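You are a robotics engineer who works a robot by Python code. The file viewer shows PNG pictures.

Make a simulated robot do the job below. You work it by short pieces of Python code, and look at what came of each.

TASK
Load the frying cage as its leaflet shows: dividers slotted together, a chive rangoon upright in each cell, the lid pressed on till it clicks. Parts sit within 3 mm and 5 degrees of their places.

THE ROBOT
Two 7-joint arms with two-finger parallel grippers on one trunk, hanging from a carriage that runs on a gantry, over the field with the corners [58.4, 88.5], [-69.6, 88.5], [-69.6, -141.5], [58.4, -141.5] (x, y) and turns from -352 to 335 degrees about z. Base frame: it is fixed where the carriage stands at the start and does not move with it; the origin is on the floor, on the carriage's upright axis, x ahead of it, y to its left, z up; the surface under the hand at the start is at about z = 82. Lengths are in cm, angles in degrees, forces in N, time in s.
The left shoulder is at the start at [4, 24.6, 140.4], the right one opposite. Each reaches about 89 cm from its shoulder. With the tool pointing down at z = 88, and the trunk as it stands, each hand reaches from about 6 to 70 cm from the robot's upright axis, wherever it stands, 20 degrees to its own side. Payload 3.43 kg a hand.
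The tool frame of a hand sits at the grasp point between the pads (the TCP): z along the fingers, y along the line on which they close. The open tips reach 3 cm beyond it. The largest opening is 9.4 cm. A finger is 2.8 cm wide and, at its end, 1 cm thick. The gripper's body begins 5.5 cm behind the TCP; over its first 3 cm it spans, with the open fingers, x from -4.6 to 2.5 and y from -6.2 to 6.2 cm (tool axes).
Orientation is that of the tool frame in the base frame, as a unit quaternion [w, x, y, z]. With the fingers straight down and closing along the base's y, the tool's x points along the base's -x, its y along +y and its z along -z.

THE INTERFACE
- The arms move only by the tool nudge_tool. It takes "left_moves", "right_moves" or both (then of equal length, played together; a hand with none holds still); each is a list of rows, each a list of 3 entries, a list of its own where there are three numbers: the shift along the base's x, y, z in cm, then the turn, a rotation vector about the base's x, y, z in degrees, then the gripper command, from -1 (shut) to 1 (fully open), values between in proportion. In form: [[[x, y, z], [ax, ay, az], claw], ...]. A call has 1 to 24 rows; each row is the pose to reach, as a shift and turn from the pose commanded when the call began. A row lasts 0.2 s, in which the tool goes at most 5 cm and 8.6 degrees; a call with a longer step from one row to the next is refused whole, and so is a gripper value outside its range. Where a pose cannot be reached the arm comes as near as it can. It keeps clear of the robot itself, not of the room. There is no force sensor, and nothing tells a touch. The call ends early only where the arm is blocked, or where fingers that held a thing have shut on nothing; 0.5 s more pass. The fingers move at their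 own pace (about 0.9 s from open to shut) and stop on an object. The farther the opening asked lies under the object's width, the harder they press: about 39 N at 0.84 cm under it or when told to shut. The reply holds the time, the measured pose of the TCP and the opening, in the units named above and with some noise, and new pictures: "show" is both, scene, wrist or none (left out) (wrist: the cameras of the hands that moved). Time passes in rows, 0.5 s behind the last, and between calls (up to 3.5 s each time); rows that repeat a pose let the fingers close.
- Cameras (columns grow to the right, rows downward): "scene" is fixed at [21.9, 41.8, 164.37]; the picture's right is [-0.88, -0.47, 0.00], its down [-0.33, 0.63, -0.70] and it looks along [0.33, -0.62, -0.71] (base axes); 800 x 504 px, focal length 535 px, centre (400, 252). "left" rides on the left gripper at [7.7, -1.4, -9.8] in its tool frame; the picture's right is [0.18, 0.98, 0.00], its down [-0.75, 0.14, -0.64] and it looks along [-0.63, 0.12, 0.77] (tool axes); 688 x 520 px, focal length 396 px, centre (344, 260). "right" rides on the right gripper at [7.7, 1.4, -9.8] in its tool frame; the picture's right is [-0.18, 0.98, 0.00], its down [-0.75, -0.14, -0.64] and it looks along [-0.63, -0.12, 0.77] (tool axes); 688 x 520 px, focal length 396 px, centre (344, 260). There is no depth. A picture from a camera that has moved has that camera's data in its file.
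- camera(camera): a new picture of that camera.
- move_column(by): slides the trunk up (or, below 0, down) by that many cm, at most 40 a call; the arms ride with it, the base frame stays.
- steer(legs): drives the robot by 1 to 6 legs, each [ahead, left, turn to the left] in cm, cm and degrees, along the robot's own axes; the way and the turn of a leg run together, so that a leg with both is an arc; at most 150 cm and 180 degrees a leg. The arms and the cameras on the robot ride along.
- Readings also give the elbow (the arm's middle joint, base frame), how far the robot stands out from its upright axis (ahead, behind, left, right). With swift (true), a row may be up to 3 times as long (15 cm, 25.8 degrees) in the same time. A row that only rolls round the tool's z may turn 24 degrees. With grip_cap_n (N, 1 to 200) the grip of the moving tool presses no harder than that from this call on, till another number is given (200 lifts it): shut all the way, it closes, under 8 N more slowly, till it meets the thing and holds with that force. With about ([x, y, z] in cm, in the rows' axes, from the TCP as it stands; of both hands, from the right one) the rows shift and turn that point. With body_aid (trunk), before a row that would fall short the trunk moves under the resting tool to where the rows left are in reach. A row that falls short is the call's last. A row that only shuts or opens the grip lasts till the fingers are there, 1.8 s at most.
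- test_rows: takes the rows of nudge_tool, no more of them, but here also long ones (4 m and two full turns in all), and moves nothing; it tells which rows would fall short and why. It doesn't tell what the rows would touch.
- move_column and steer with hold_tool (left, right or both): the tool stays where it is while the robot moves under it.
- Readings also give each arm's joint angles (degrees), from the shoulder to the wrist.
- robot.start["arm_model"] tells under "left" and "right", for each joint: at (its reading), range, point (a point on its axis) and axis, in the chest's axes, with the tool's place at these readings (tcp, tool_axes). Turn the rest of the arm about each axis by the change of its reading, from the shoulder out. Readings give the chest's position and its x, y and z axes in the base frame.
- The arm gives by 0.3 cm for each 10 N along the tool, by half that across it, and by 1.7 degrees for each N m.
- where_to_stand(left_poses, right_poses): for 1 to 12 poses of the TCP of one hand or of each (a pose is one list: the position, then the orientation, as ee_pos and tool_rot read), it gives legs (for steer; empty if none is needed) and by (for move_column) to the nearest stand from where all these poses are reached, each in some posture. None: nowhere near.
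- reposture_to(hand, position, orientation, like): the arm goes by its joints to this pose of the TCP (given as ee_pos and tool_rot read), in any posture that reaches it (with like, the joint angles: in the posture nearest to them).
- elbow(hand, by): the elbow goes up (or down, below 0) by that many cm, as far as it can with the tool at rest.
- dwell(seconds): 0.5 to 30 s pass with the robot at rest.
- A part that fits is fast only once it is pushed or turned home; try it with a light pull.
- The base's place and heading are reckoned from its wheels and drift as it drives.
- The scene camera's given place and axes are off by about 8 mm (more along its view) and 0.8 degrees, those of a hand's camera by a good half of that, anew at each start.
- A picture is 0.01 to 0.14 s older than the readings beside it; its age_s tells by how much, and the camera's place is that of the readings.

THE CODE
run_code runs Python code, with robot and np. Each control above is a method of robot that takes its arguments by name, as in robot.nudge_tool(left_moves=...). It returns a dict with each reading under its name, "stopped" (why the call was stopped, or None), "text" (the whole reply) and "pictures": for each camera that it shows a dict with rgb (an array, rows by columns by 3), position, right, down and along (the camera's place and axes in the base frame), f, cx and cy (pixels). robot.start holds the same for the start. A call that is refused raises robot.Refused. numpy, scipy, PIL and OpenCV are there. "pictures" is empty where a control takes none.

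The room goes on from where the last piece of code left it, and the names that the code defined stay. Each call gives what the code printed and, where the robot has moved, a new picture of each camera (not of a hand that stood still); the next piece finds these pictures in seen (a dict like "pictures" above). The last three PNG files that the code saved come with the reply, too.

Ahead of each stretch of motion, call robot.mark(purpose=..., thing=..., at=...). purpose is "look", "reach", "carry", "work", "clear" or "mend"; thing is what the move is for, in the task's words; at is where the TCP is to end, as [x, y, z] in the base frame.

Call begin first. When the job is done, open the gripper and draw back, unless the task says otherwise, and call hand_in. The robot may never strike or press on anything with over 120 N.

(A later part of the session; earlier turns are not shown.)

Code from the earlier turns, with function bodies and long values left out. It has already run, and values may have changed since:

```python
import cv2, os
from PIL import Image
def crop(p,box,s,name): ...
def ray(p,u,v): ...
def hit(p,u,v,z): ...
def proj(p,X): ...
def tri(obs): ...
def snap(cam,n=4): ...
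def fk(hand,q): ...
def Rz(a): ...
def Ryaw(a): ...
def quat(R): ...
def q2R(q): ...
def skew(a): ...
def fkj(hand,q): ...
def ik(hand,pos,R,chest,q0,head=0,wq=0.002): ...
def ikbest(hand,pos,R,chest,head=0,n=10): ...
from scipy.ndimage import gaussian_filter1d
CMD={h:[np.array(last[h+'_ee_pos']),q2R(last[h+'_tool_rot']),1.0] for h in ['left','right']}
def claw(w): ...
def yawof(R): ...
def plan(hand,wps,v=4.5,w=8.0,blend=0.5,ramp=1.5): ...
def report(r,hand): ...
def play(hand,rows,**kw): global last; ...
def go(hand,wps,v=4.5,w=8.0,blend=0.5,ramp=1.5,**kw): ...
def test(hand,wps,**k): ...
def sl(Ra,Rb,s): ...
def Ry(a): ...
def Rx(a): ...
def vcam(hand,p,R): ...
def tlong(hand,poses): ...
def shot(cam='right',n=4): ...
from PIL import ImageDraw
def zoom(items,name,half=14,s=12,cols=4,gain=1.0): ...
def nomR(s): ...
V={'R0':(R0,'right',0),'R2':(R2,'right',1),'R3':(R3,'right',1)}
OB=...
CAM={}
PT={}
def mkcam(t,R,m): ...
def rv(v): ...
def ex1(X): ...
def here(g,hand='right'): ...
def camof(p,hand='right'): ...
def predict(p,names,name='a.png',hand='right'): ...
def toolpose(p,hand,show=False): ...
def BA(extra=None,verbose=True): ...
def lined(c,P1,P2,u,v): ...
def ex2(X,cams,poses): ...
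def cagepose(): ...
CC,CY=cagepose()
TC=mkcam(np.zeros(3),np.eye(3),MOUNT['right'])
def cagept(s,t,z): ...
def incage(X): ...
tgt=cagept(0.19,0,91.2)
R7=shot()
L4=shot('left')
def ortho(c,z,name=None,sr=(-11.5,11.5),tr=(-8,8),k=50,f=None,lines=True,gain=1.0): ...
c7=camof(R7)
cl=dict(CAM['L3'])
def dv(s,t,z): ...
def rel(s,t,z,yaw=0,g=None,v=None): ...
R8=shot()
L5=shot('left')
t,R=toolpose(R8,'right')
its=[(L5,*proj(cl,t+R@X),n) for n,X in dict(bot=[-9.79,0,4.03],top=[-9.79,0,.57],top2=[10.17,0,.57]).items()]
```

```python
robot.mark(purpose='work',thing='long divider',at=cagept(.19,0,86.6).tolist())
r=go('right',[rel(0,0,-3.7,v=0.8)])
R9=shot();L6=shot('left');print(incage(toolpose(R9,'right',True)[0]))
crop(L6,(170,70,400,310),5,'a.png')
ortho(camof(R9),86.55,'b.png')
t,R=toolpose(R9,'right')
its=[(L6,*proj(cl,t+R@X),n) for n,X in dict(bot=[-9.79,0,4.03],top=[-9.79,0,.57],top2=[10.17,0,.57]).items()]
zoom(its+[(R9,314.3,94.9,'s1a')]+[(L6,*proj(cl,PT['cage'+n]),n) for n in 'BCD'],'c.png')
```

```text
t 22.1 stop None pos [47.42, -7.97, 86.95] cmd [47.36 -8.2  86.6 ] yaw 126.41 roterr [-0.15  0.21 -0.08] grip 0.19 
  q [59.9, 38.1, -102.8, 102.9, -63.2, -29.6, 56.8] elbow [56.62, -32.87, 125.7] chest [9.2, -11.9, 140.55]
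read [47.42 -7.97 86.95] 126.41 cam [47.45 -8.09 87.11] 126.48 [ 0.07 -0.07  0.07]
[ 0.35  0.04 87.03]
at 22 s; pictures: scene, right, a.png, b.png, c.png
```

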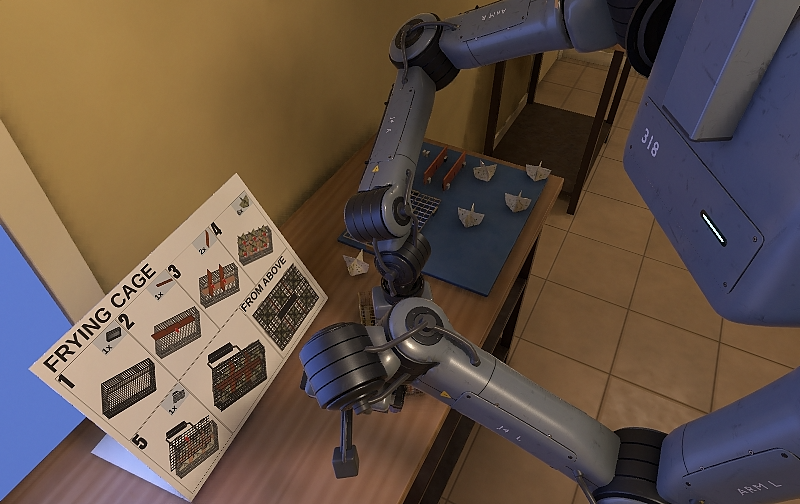

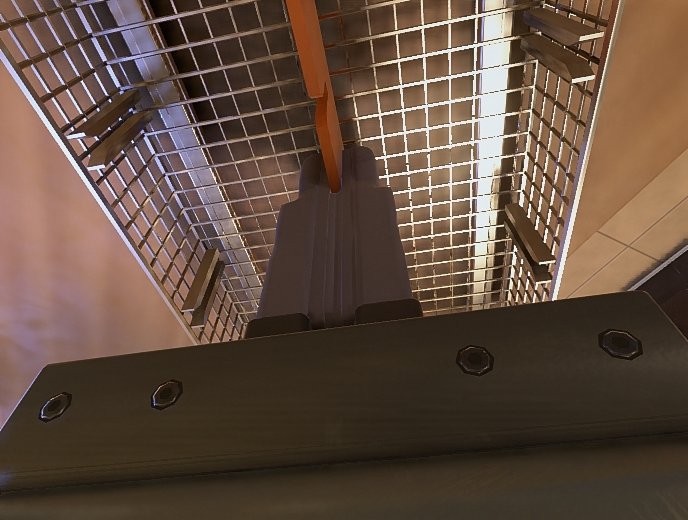

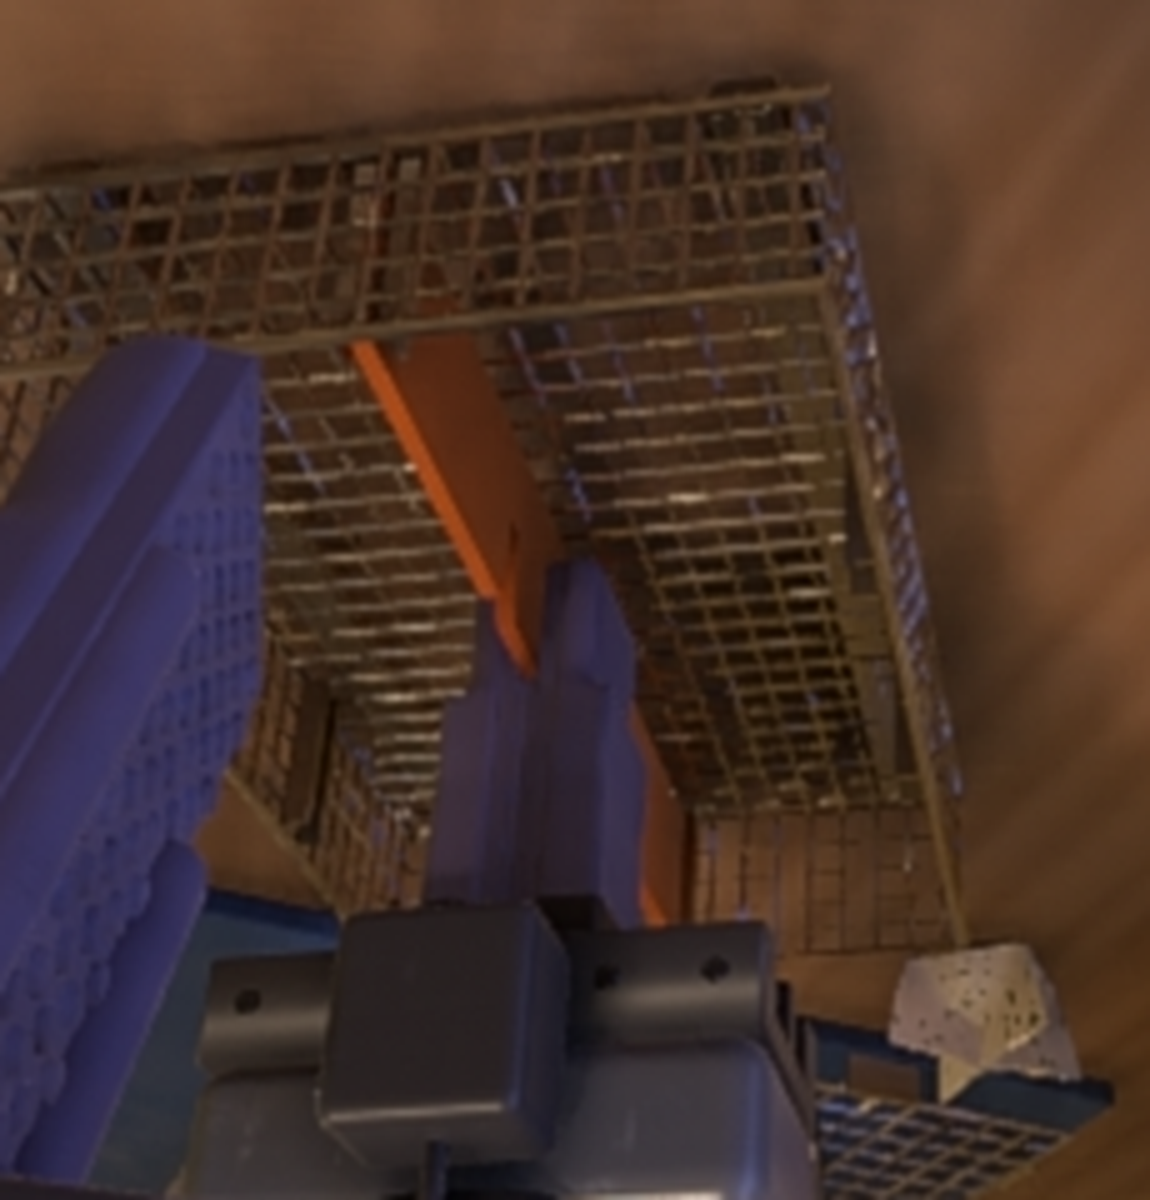

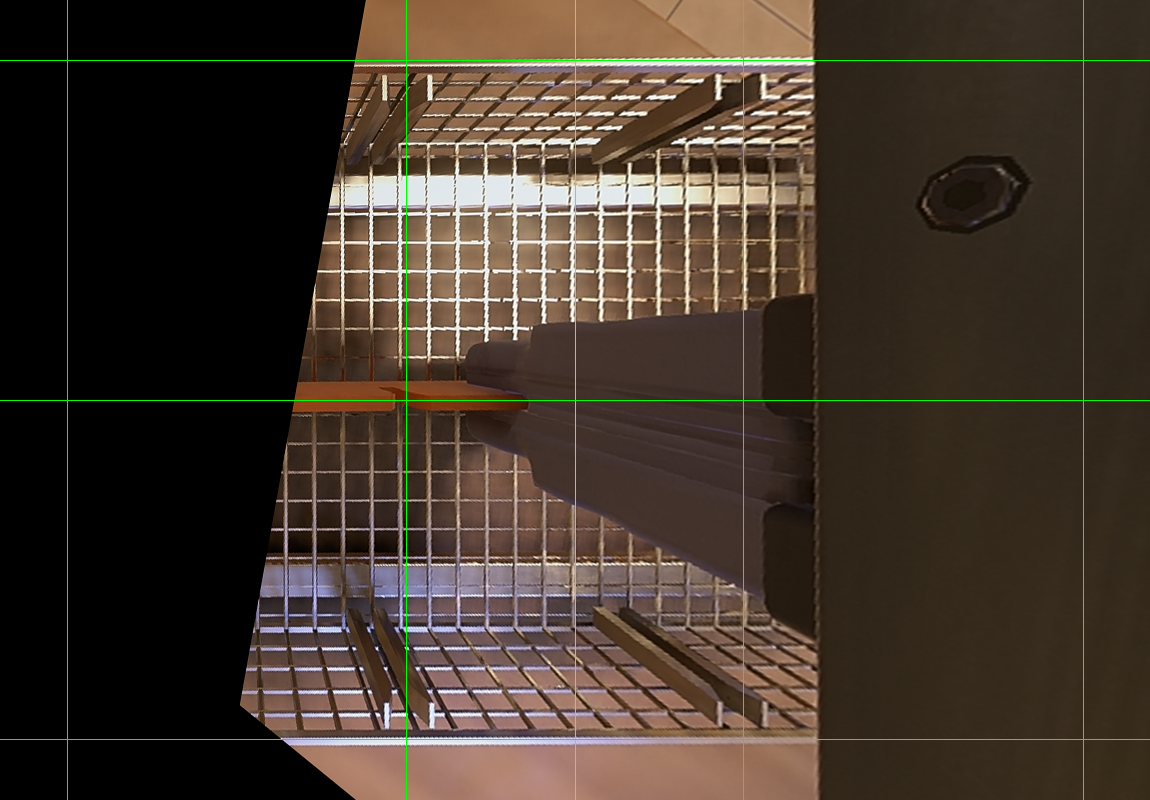

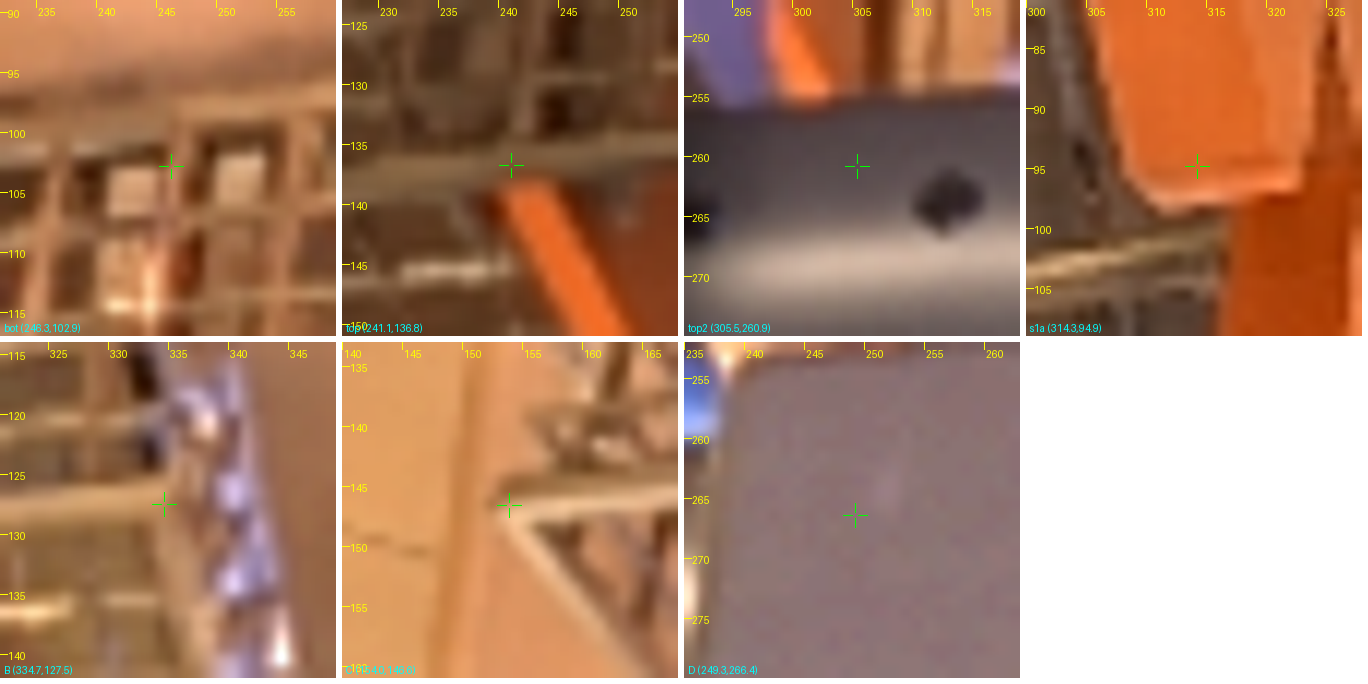

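```python
def prof(c,z,sr,tr,ax):
    a=np.asarray(ortho(c,z,None,sr,tr,100,lines=False)).astype(float).mean(2).mean(ax);return a-gaussian_filter1d(a,40)
def period(a):
    ps=np.arange(60,100,.05);x=np.arange(len(a));w=np.hanning(len(a))
    F=[abs(np.sum(a*w*np.exp(-2j*np.pi*x/p)))+abs(np.sum(a*w*np.exp(-4j*np.pi*x/p))) for p in ps];return ps[np.argmax(F)]
for n,c in [('R6',CAM['R6']),('R7',camof(R7)),('R8',camof(R8)),('R9',camof(R9))]:
    print(n,c['position'][2].round(2),[(z,round(period(prof(c,z,(-3.5,7),(-4.6,-2.6),0)),2)) for z in (82.4,82.7,83.0)])
crop(R9,(420,0,640,300),4,'a.png');crop(L6,(205,80,300,160),12,'b.png')
ortho(camof(R9),82.75,'c.png',k=70,sr=(-6,10))
```

```text
R6 108.72 [(82.4, np.float64(80.95)), (82.7, np.float64(80.05)), (83.0, np.float64(79.1))]
R7 100.39 [(82.4, np.float64(82.05)), (82.7, np.float64(80.7)), (83.0, np.float64(79.3))]
R8 99.47 [(82.4, np.float64(81.5)), (82.7, np.float64(80.05)), (83.0, np.float64(78.6))]
R9 96.41 [(82.4, np.float64(81.75)), (82.7, np.float64(79.95)), (83.0, np.float64(78.15))]
at 22 s; pictures: a.png, b.png, c.png
```

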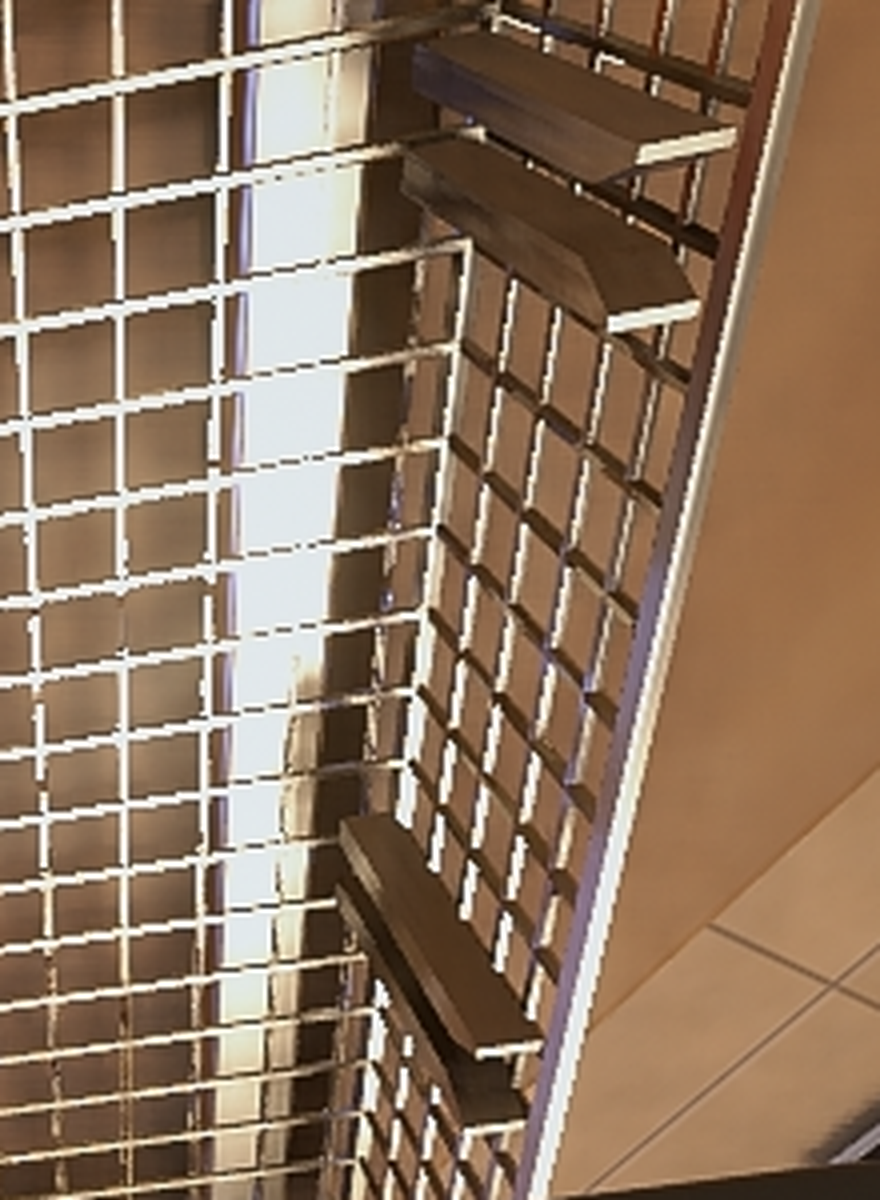

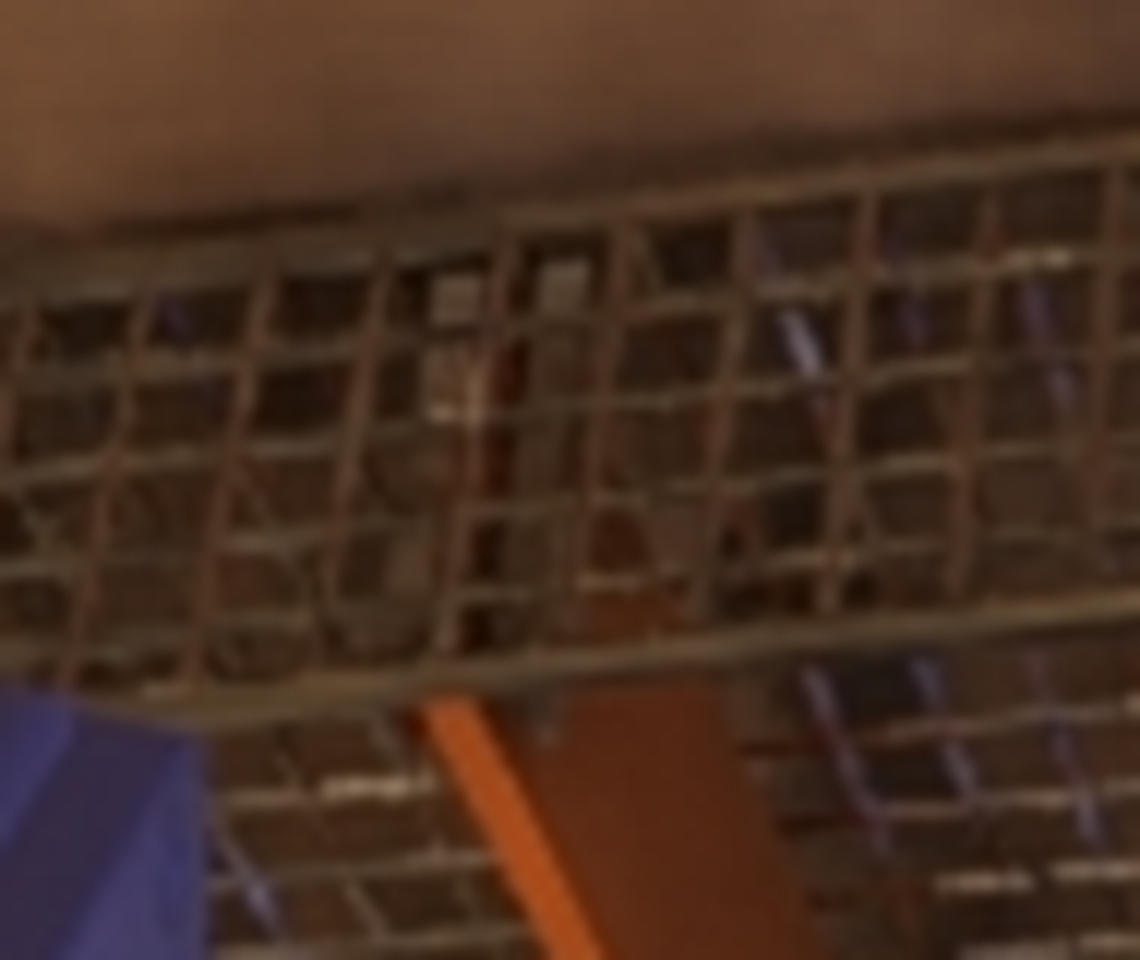

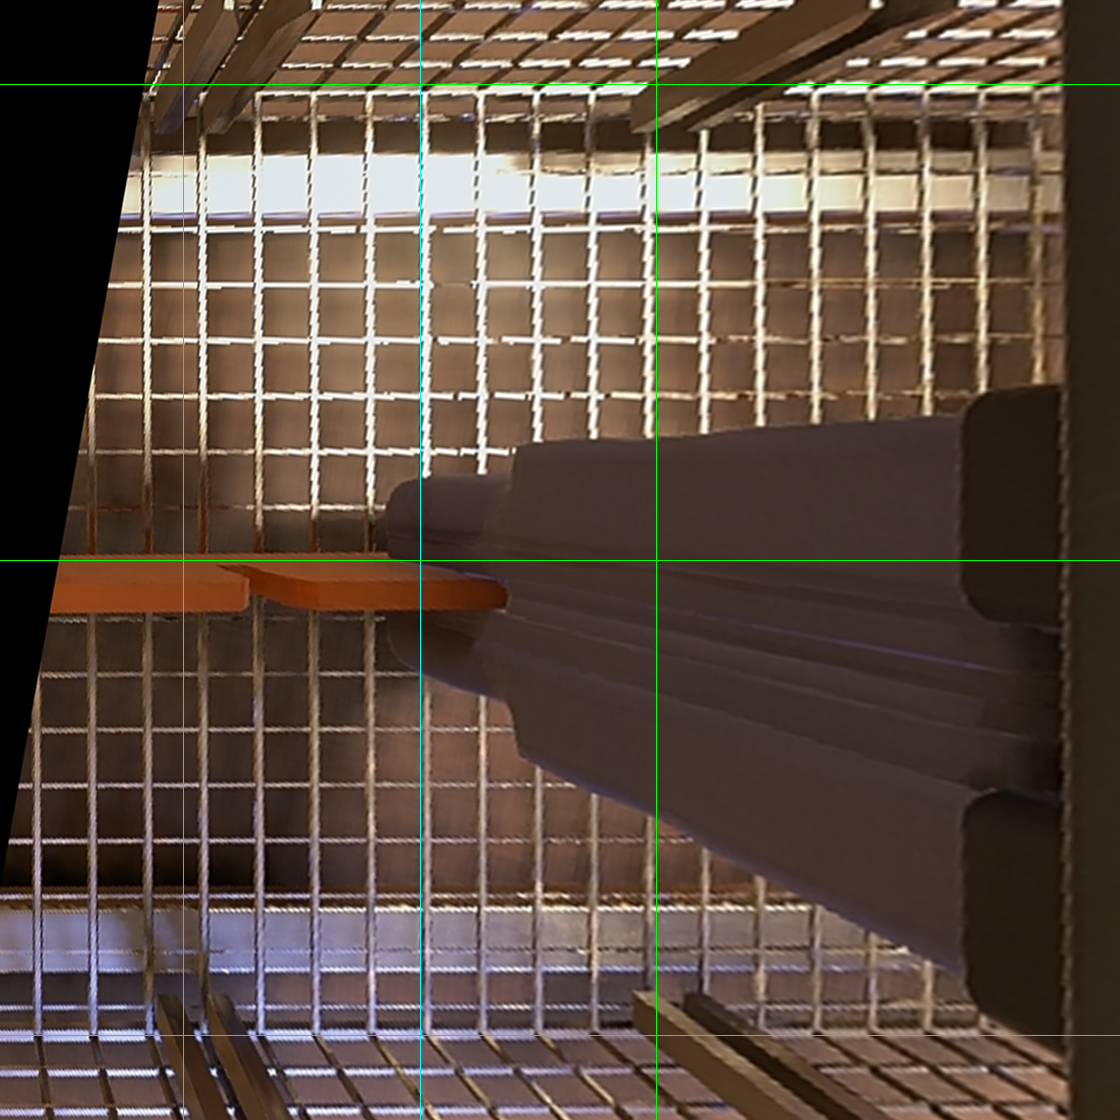

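```python
r=play('right',[[[0,0,-.25],[0,0,0],-1],[[0,0,-.5],[0,0,0],-1]])
R10=shot();L7=shot('left');print(incage(toolpose(R10,'right',True)[0]))
c=camof(R9);c['rgb']=R10['rgb'];print(period(prof(c,82.7,(-3.5,7),(-4.6,-2.6),0)))
ortho(c,86.55,'b.png')
zoom([(R10,314.3,94.9,'s1a'),(R9,594,76),(R10,594,76),(L6,268,191),(L7,268,191)],'c.png',cols=3)
```

```text
t 22.8 stop None pos [47.43, -7.96, 86.95] cmd [47.36 -8.2  86.1 ] yaw 126.41 roterr [-0.26  0.26 -0.08] grip 0.19 
  q [59.8, 37.9, -102.7, 102.8, -63.3, -29.5, 56.9] elbow [56.38, -32.96, 125.62] chest [9.2, -11.94, 140.52]
read [47.43 -7.96 86.95] 126.41 cam [47.47 -8.09 87.1 ] 126.45 [ 0.09 -0.04  0.04]
[ 0.34  0.06 87.03]
79.94999999999887
at 23 s; pictures: scene, b.png, c.png
```

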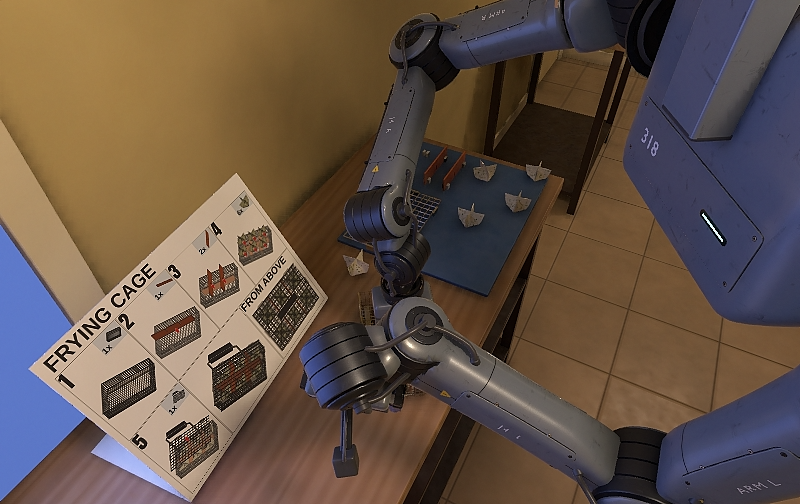

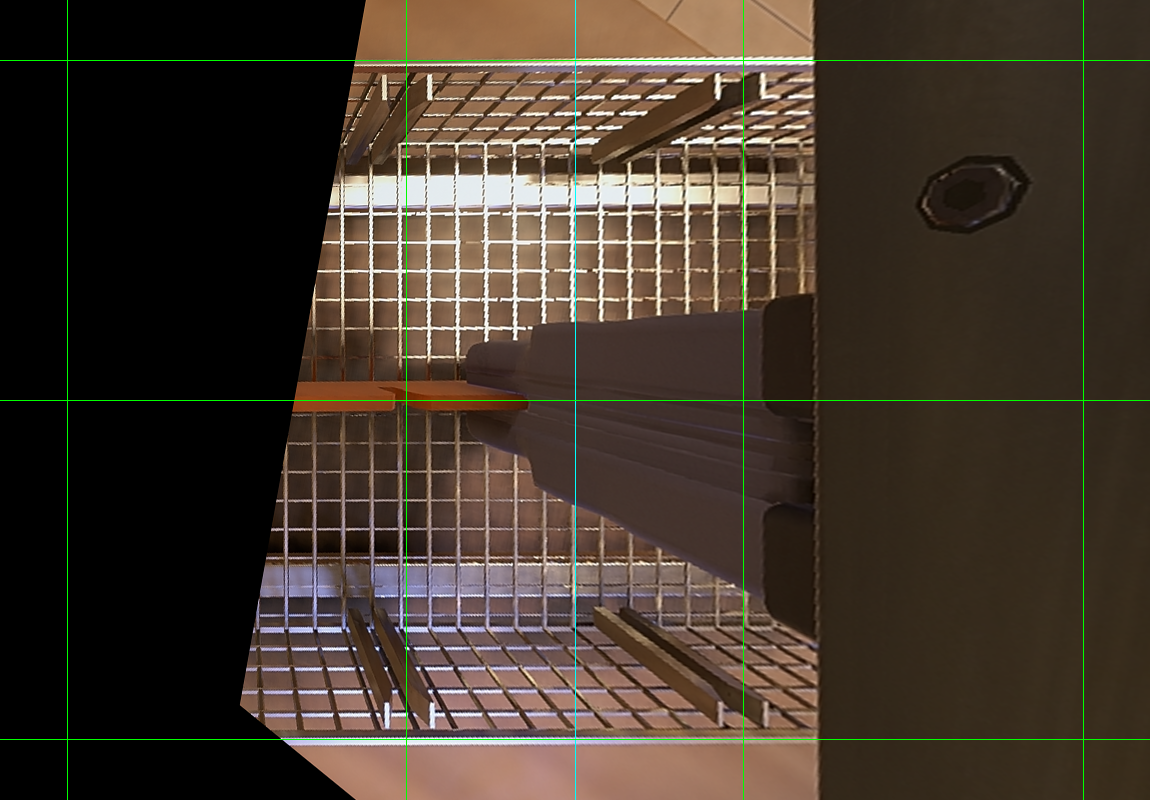

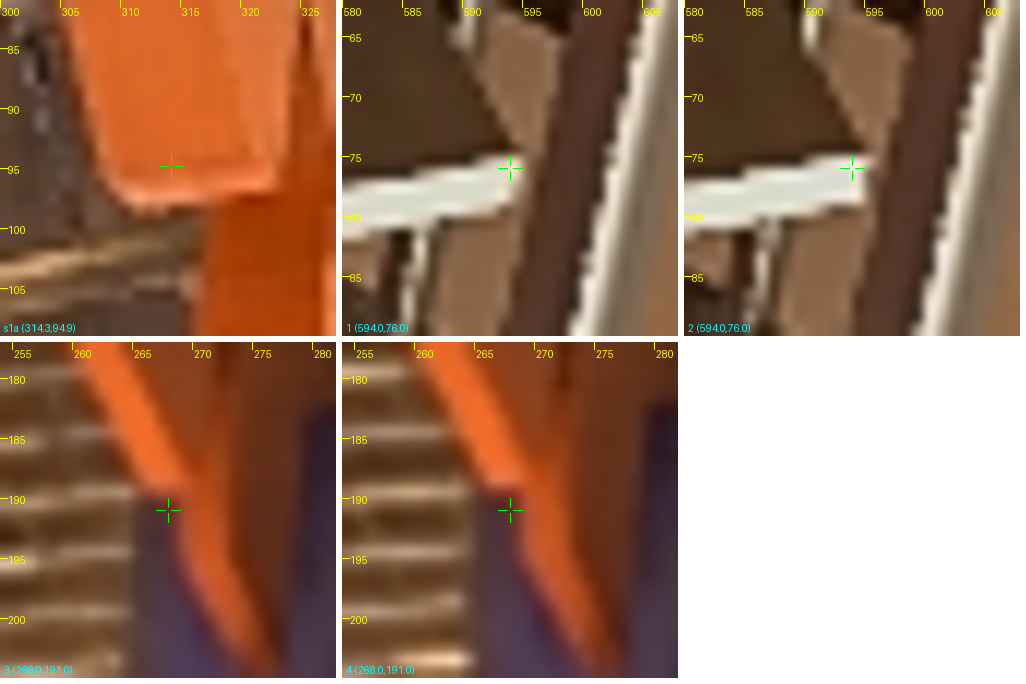

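```python
def divgrasp(n):
    a,b=PT[n+'n_top'],PT[n+'f_top'];d=(b-a);L=np.linalg.norm(d);d/=L
    g=(a+b)/2-2.1*d;g[2]=87.0;return g,np.degrees(np.arctan2(d[1],d[0])),L
gB,yB,LB=divgrasp('B');print(gB,yB,LB)
robot.mark(purpose='clear',thing='long divider',at=cagept(.19,0,92).tolist())
g=claw(2.6)
r=play('right',[[[0,0,.8],[0,0,0],-1],[[0,0,.8],[0,0,0],g]])
robot.mark(purpose='reach',thing='first cross divider',at=gB.tolist())
wps=[rel(0,0,5.5,v=3),((54,-45,96),Ryaw(100),None),(gB+[0,0,6.5],Ryaw(yB),None,3.5),(gB,None,None,2)]
test('right',wps,blend=.6)
r=go('right',wps,blend=.6)
R11=shot();toolpose(R11,'right',True);L8=shot('left')
predict(R11,['Bn_top','Bn_bot','An_top','An_bot','r4','r6b'])
crop(L8,(140,70,400,290),5,'b.png')
```

```text
[ 64.51 -60.64  87.  ] 90.60674062905254 13.234395957885706
t 23.8 stop None pos [47.33, -8.06, 86.69] cmd [47.36 -8.2  86.9 ] yaw 126.25 roterr [ 0.1  -0.31 -0.24] grip 2.57 
  q [59.4, 38.1, -102.9, 102.8, -62.6, -30.3, 56.5] elbow [56.53, -33.0, 125.17] chest [9.23, -11.89, 140.56]
21 every row is in reach
t 28.5 stop None pos [64.38, -60.63, 86.92] cmd [ 64.51 -60.64  87.  ] yaw 90.65 roterr [0.08 0.08 0.04] grip 2.57 
  q [49.8, 86.2, -110.4, 70.6, -30.6, 14.5, 25.2] elbow [46.94, -57.01, 136.31] chest [9.22, -11.9, 140.55]
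read [ 64.38 -60.63  86.92] 90.65 cam [ 64.62 -60.82  86.84] 90.89 [-0.13  0.04  0.24]
Traceback (most recent call last):
  File "code34", line 14, in <module>
    predict(R11,['Bn_top','Bn_bot','An_top','An_bot','r4','r6b'])
    ~~~~~~~^^^^^^^^^^^^^^^^^^^^^^^^^^^^^^^^^^^^^^^^^^^^^^^^^^^^^^
  File "code22", line 12, in predict
    uv=proj(c,PT[n])
              ~~^^^
KeyError: 'Bn_bot'
at 28 s; pictures: scene, right
```

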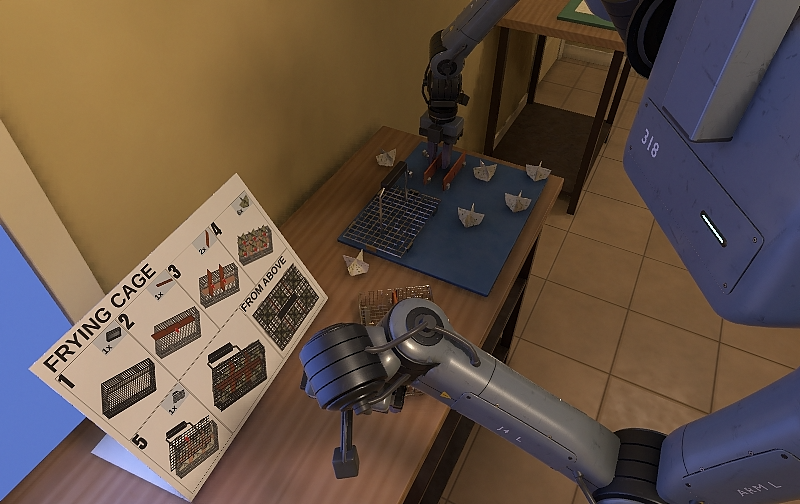

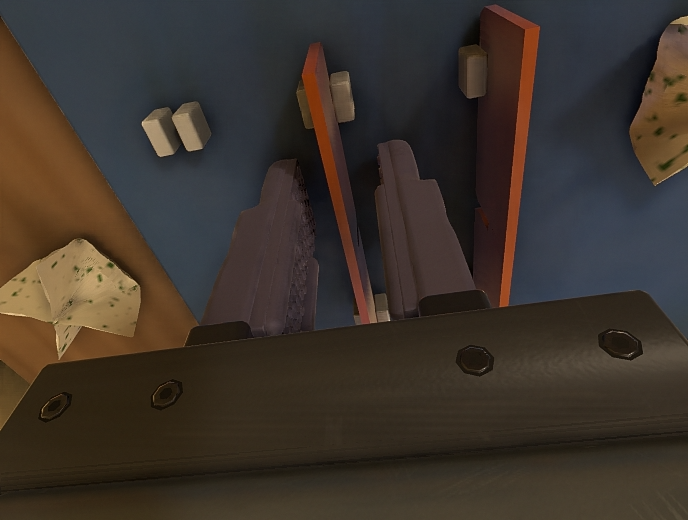

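```python
for n in 'AB': PT[n+'n_bot']=PT[n+'n_top']-[0,0,3.5]
PT['r6']=hit(CAM['R3'],280,209,84.95)
predict(R11,['Bn_top','Bn_bot','An_top','An_bot','r4','r6b','r6'])
crop(L8,(140,70,400,290),5,'b.png')
print(hit(TC,308,74,.5),hit(TC,365,322,.5))
```

```text
[ 4.5  -0.03  0.5 ] [-4.37 -0.05  0.5 ]
at 28 s; pictures: a.png, b.png
```

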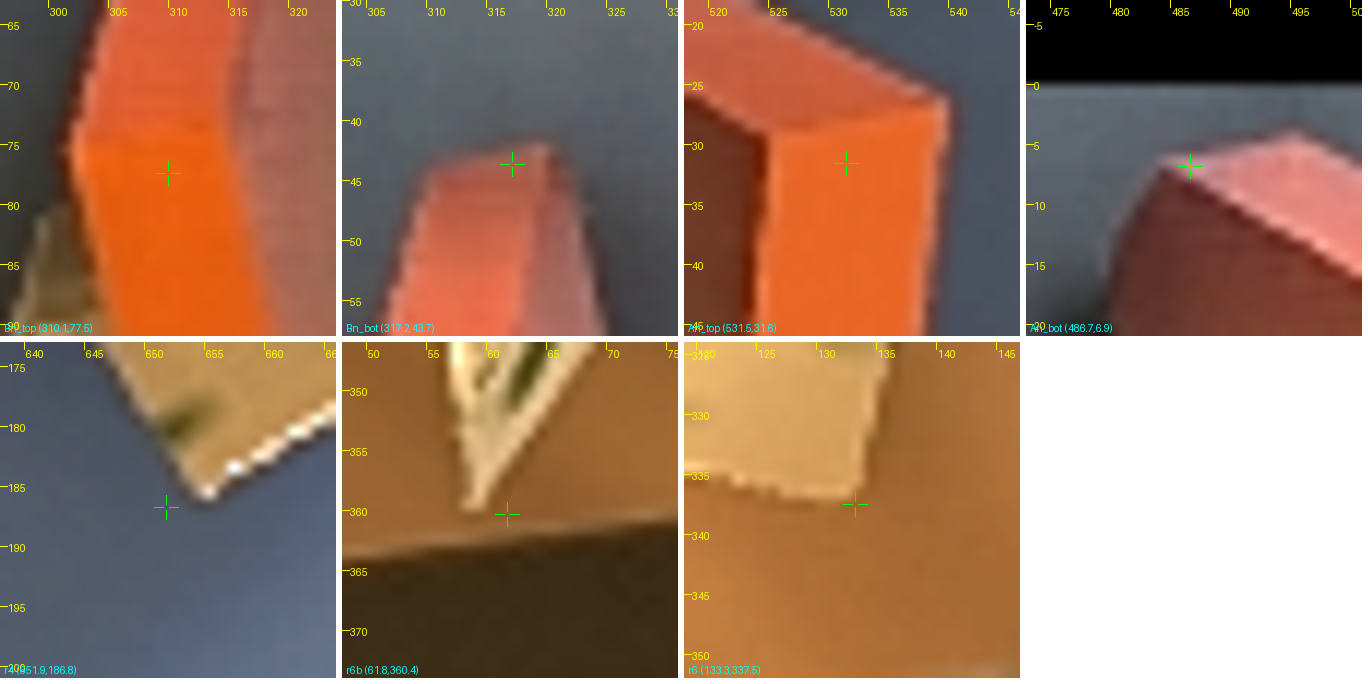

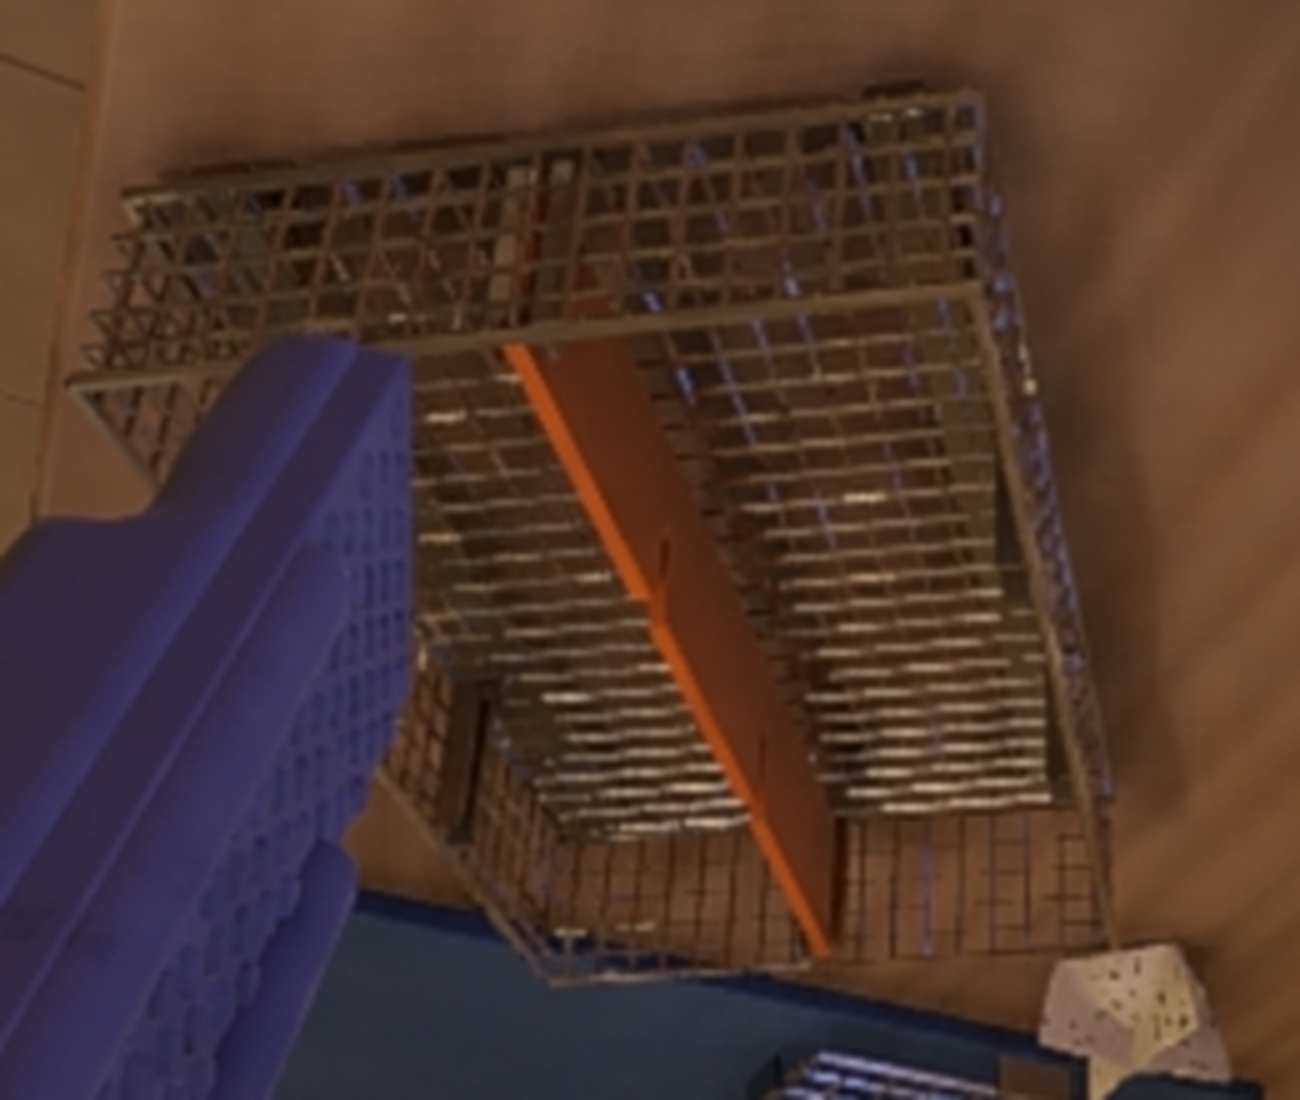

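```python
V['R11']=(R11,'right',1);OB['R11']=dict(Bn_top=(308.1,73.8),Bn_bot=(315.1,42.9),An_top=(532.4,27.8),An_bot=(489.6,5.2),r4=(655,186.3),r6b=(58.8,360.3),r6=(133.2,337))
r=play('right',[[[0,0,0],[0,0,0],-1]])
tgt=cagept(-3.35,-2.12,91.25)
robot.mark(purpose='carry',thing='first cross divider',at=cagept(-3.35,-2.12,86.9).tolist())
wps=[rel(0,0,4.2,v=2),((55,-52,94),Ryaw(78),None),(tgt+[0,-1,2.5],Ryaw(CY-89.7),None),(tgt,None,None,2)]
test('right',wps,blend=.6)
r=go('right',wps,blend=.6)
R12=shot();L9=shot('left');print(incage(toolpose(R12,'right',True)[0]))
crop(L9,(170,90,400,330),5,'a.png')
ortho(camof(R12),86.55,'b.png')
```

```text
t 29.4 stop None pos [64.38, -60.63, 86.9] cmd [ 64.51 -60.64  87.  ] yaw 90.65 roterr [0.08 0.08 0.04] grip 0.61 
  q [49.8, 86.2, -110.4, 70.6, -30.5, 14.5, 25.2] elbow [46.94, -57.01, 136.31] chest [9.21, -11.89, 140.55]
17 every row is in reach
t 33.2 stop None pos [47.82, -12.06, 90.99] cmd [ 47.85 -12.29  91.25] yaw 36.36 roterr [-0.22 -0.07  0.22] grip 0.61 
  q [63.9, 46.5, -103.5, 113.7, -66.3, -29.2, 149.7] elbow [57.08, -37.1, 128.43] chest [9.2, -11.91, 140.34]
read [ 47.82 -12.06  90.99] 36.36 cam [ 47.72 -12.22  91.07] 36.44 [ 0.03 -0.04  0.08]
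[-3.18 -2.1  91.03]
at 33 s; pictures: scene, right, a.png, b.png
```

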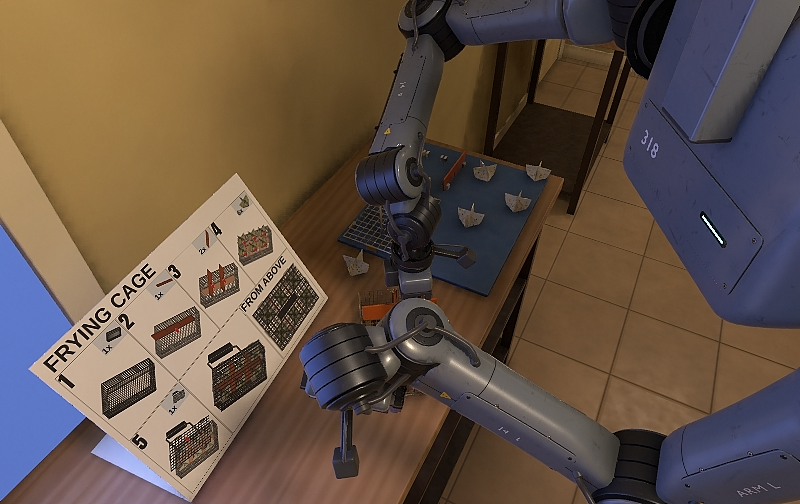

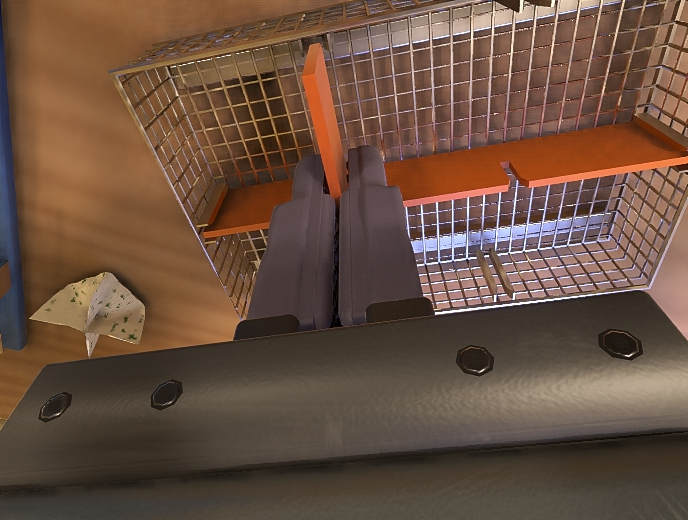

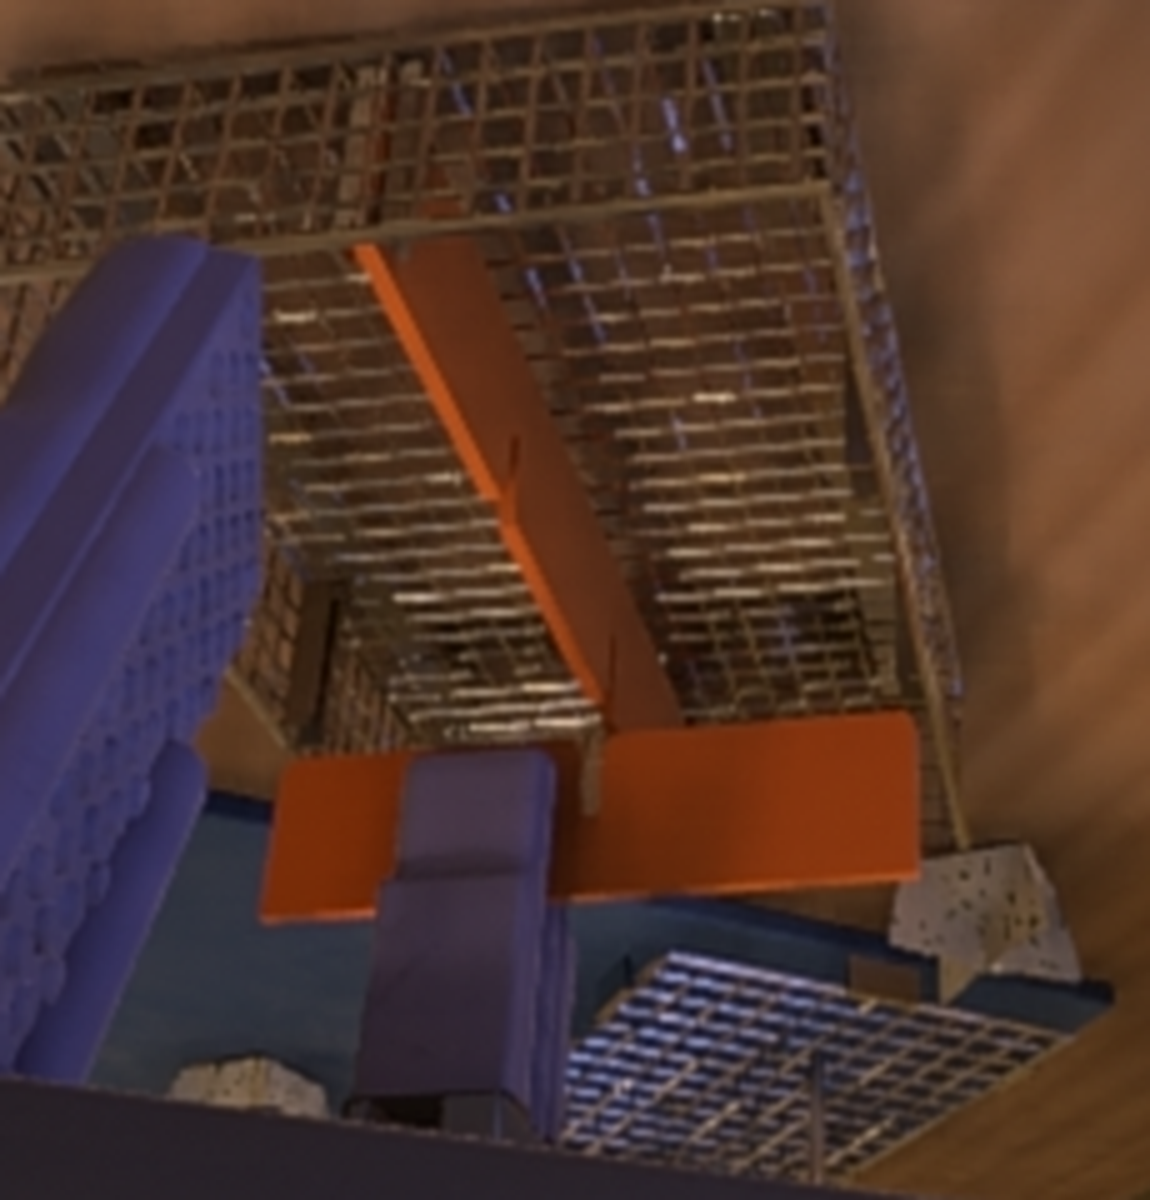

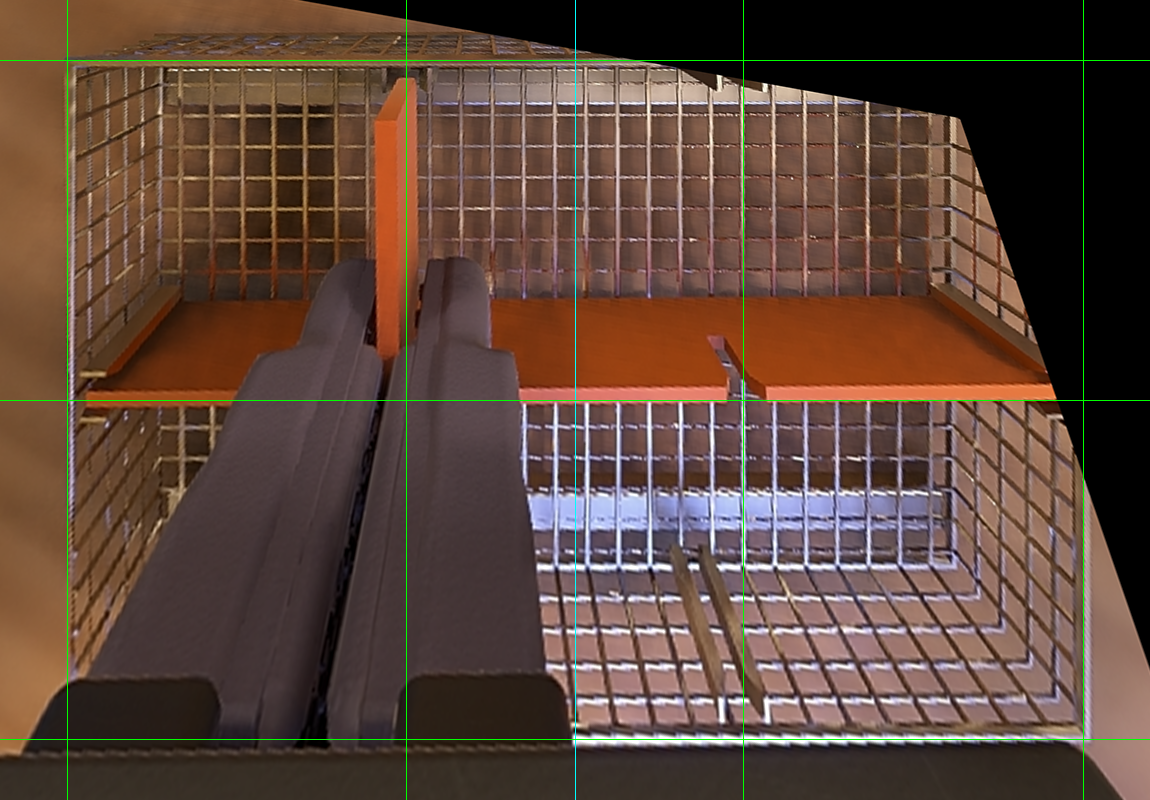

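```python
zoom([(R12,335,165),(R8,335,165)],'a.png',half=55,s=6,cols=2)
t,R=toolpose(R12,'right')
its=[(L9,*proj(cl,t+R@X),n) for n,X in dict(near=[4.5,0,.46],far=[4.5-13.23,0,.46],slot=[4.5-6.615,0,2.2]).items()]
c=camof(R12)
zoom(its+[(R12,308.1,73.8,'top'),(R12,315.1,42.9,'bot')]+[(R12,*proj(c,PT['cage'+n]),n) for n in 'BD']+[(L9,*proj(cl,PT['cage'+n]),n) for n in 'BC']+[(L8,*proj(cl,PT['cageD']),'D')],'c.png')
```

```text
at 33 s; pictures: a.png, c.png
```

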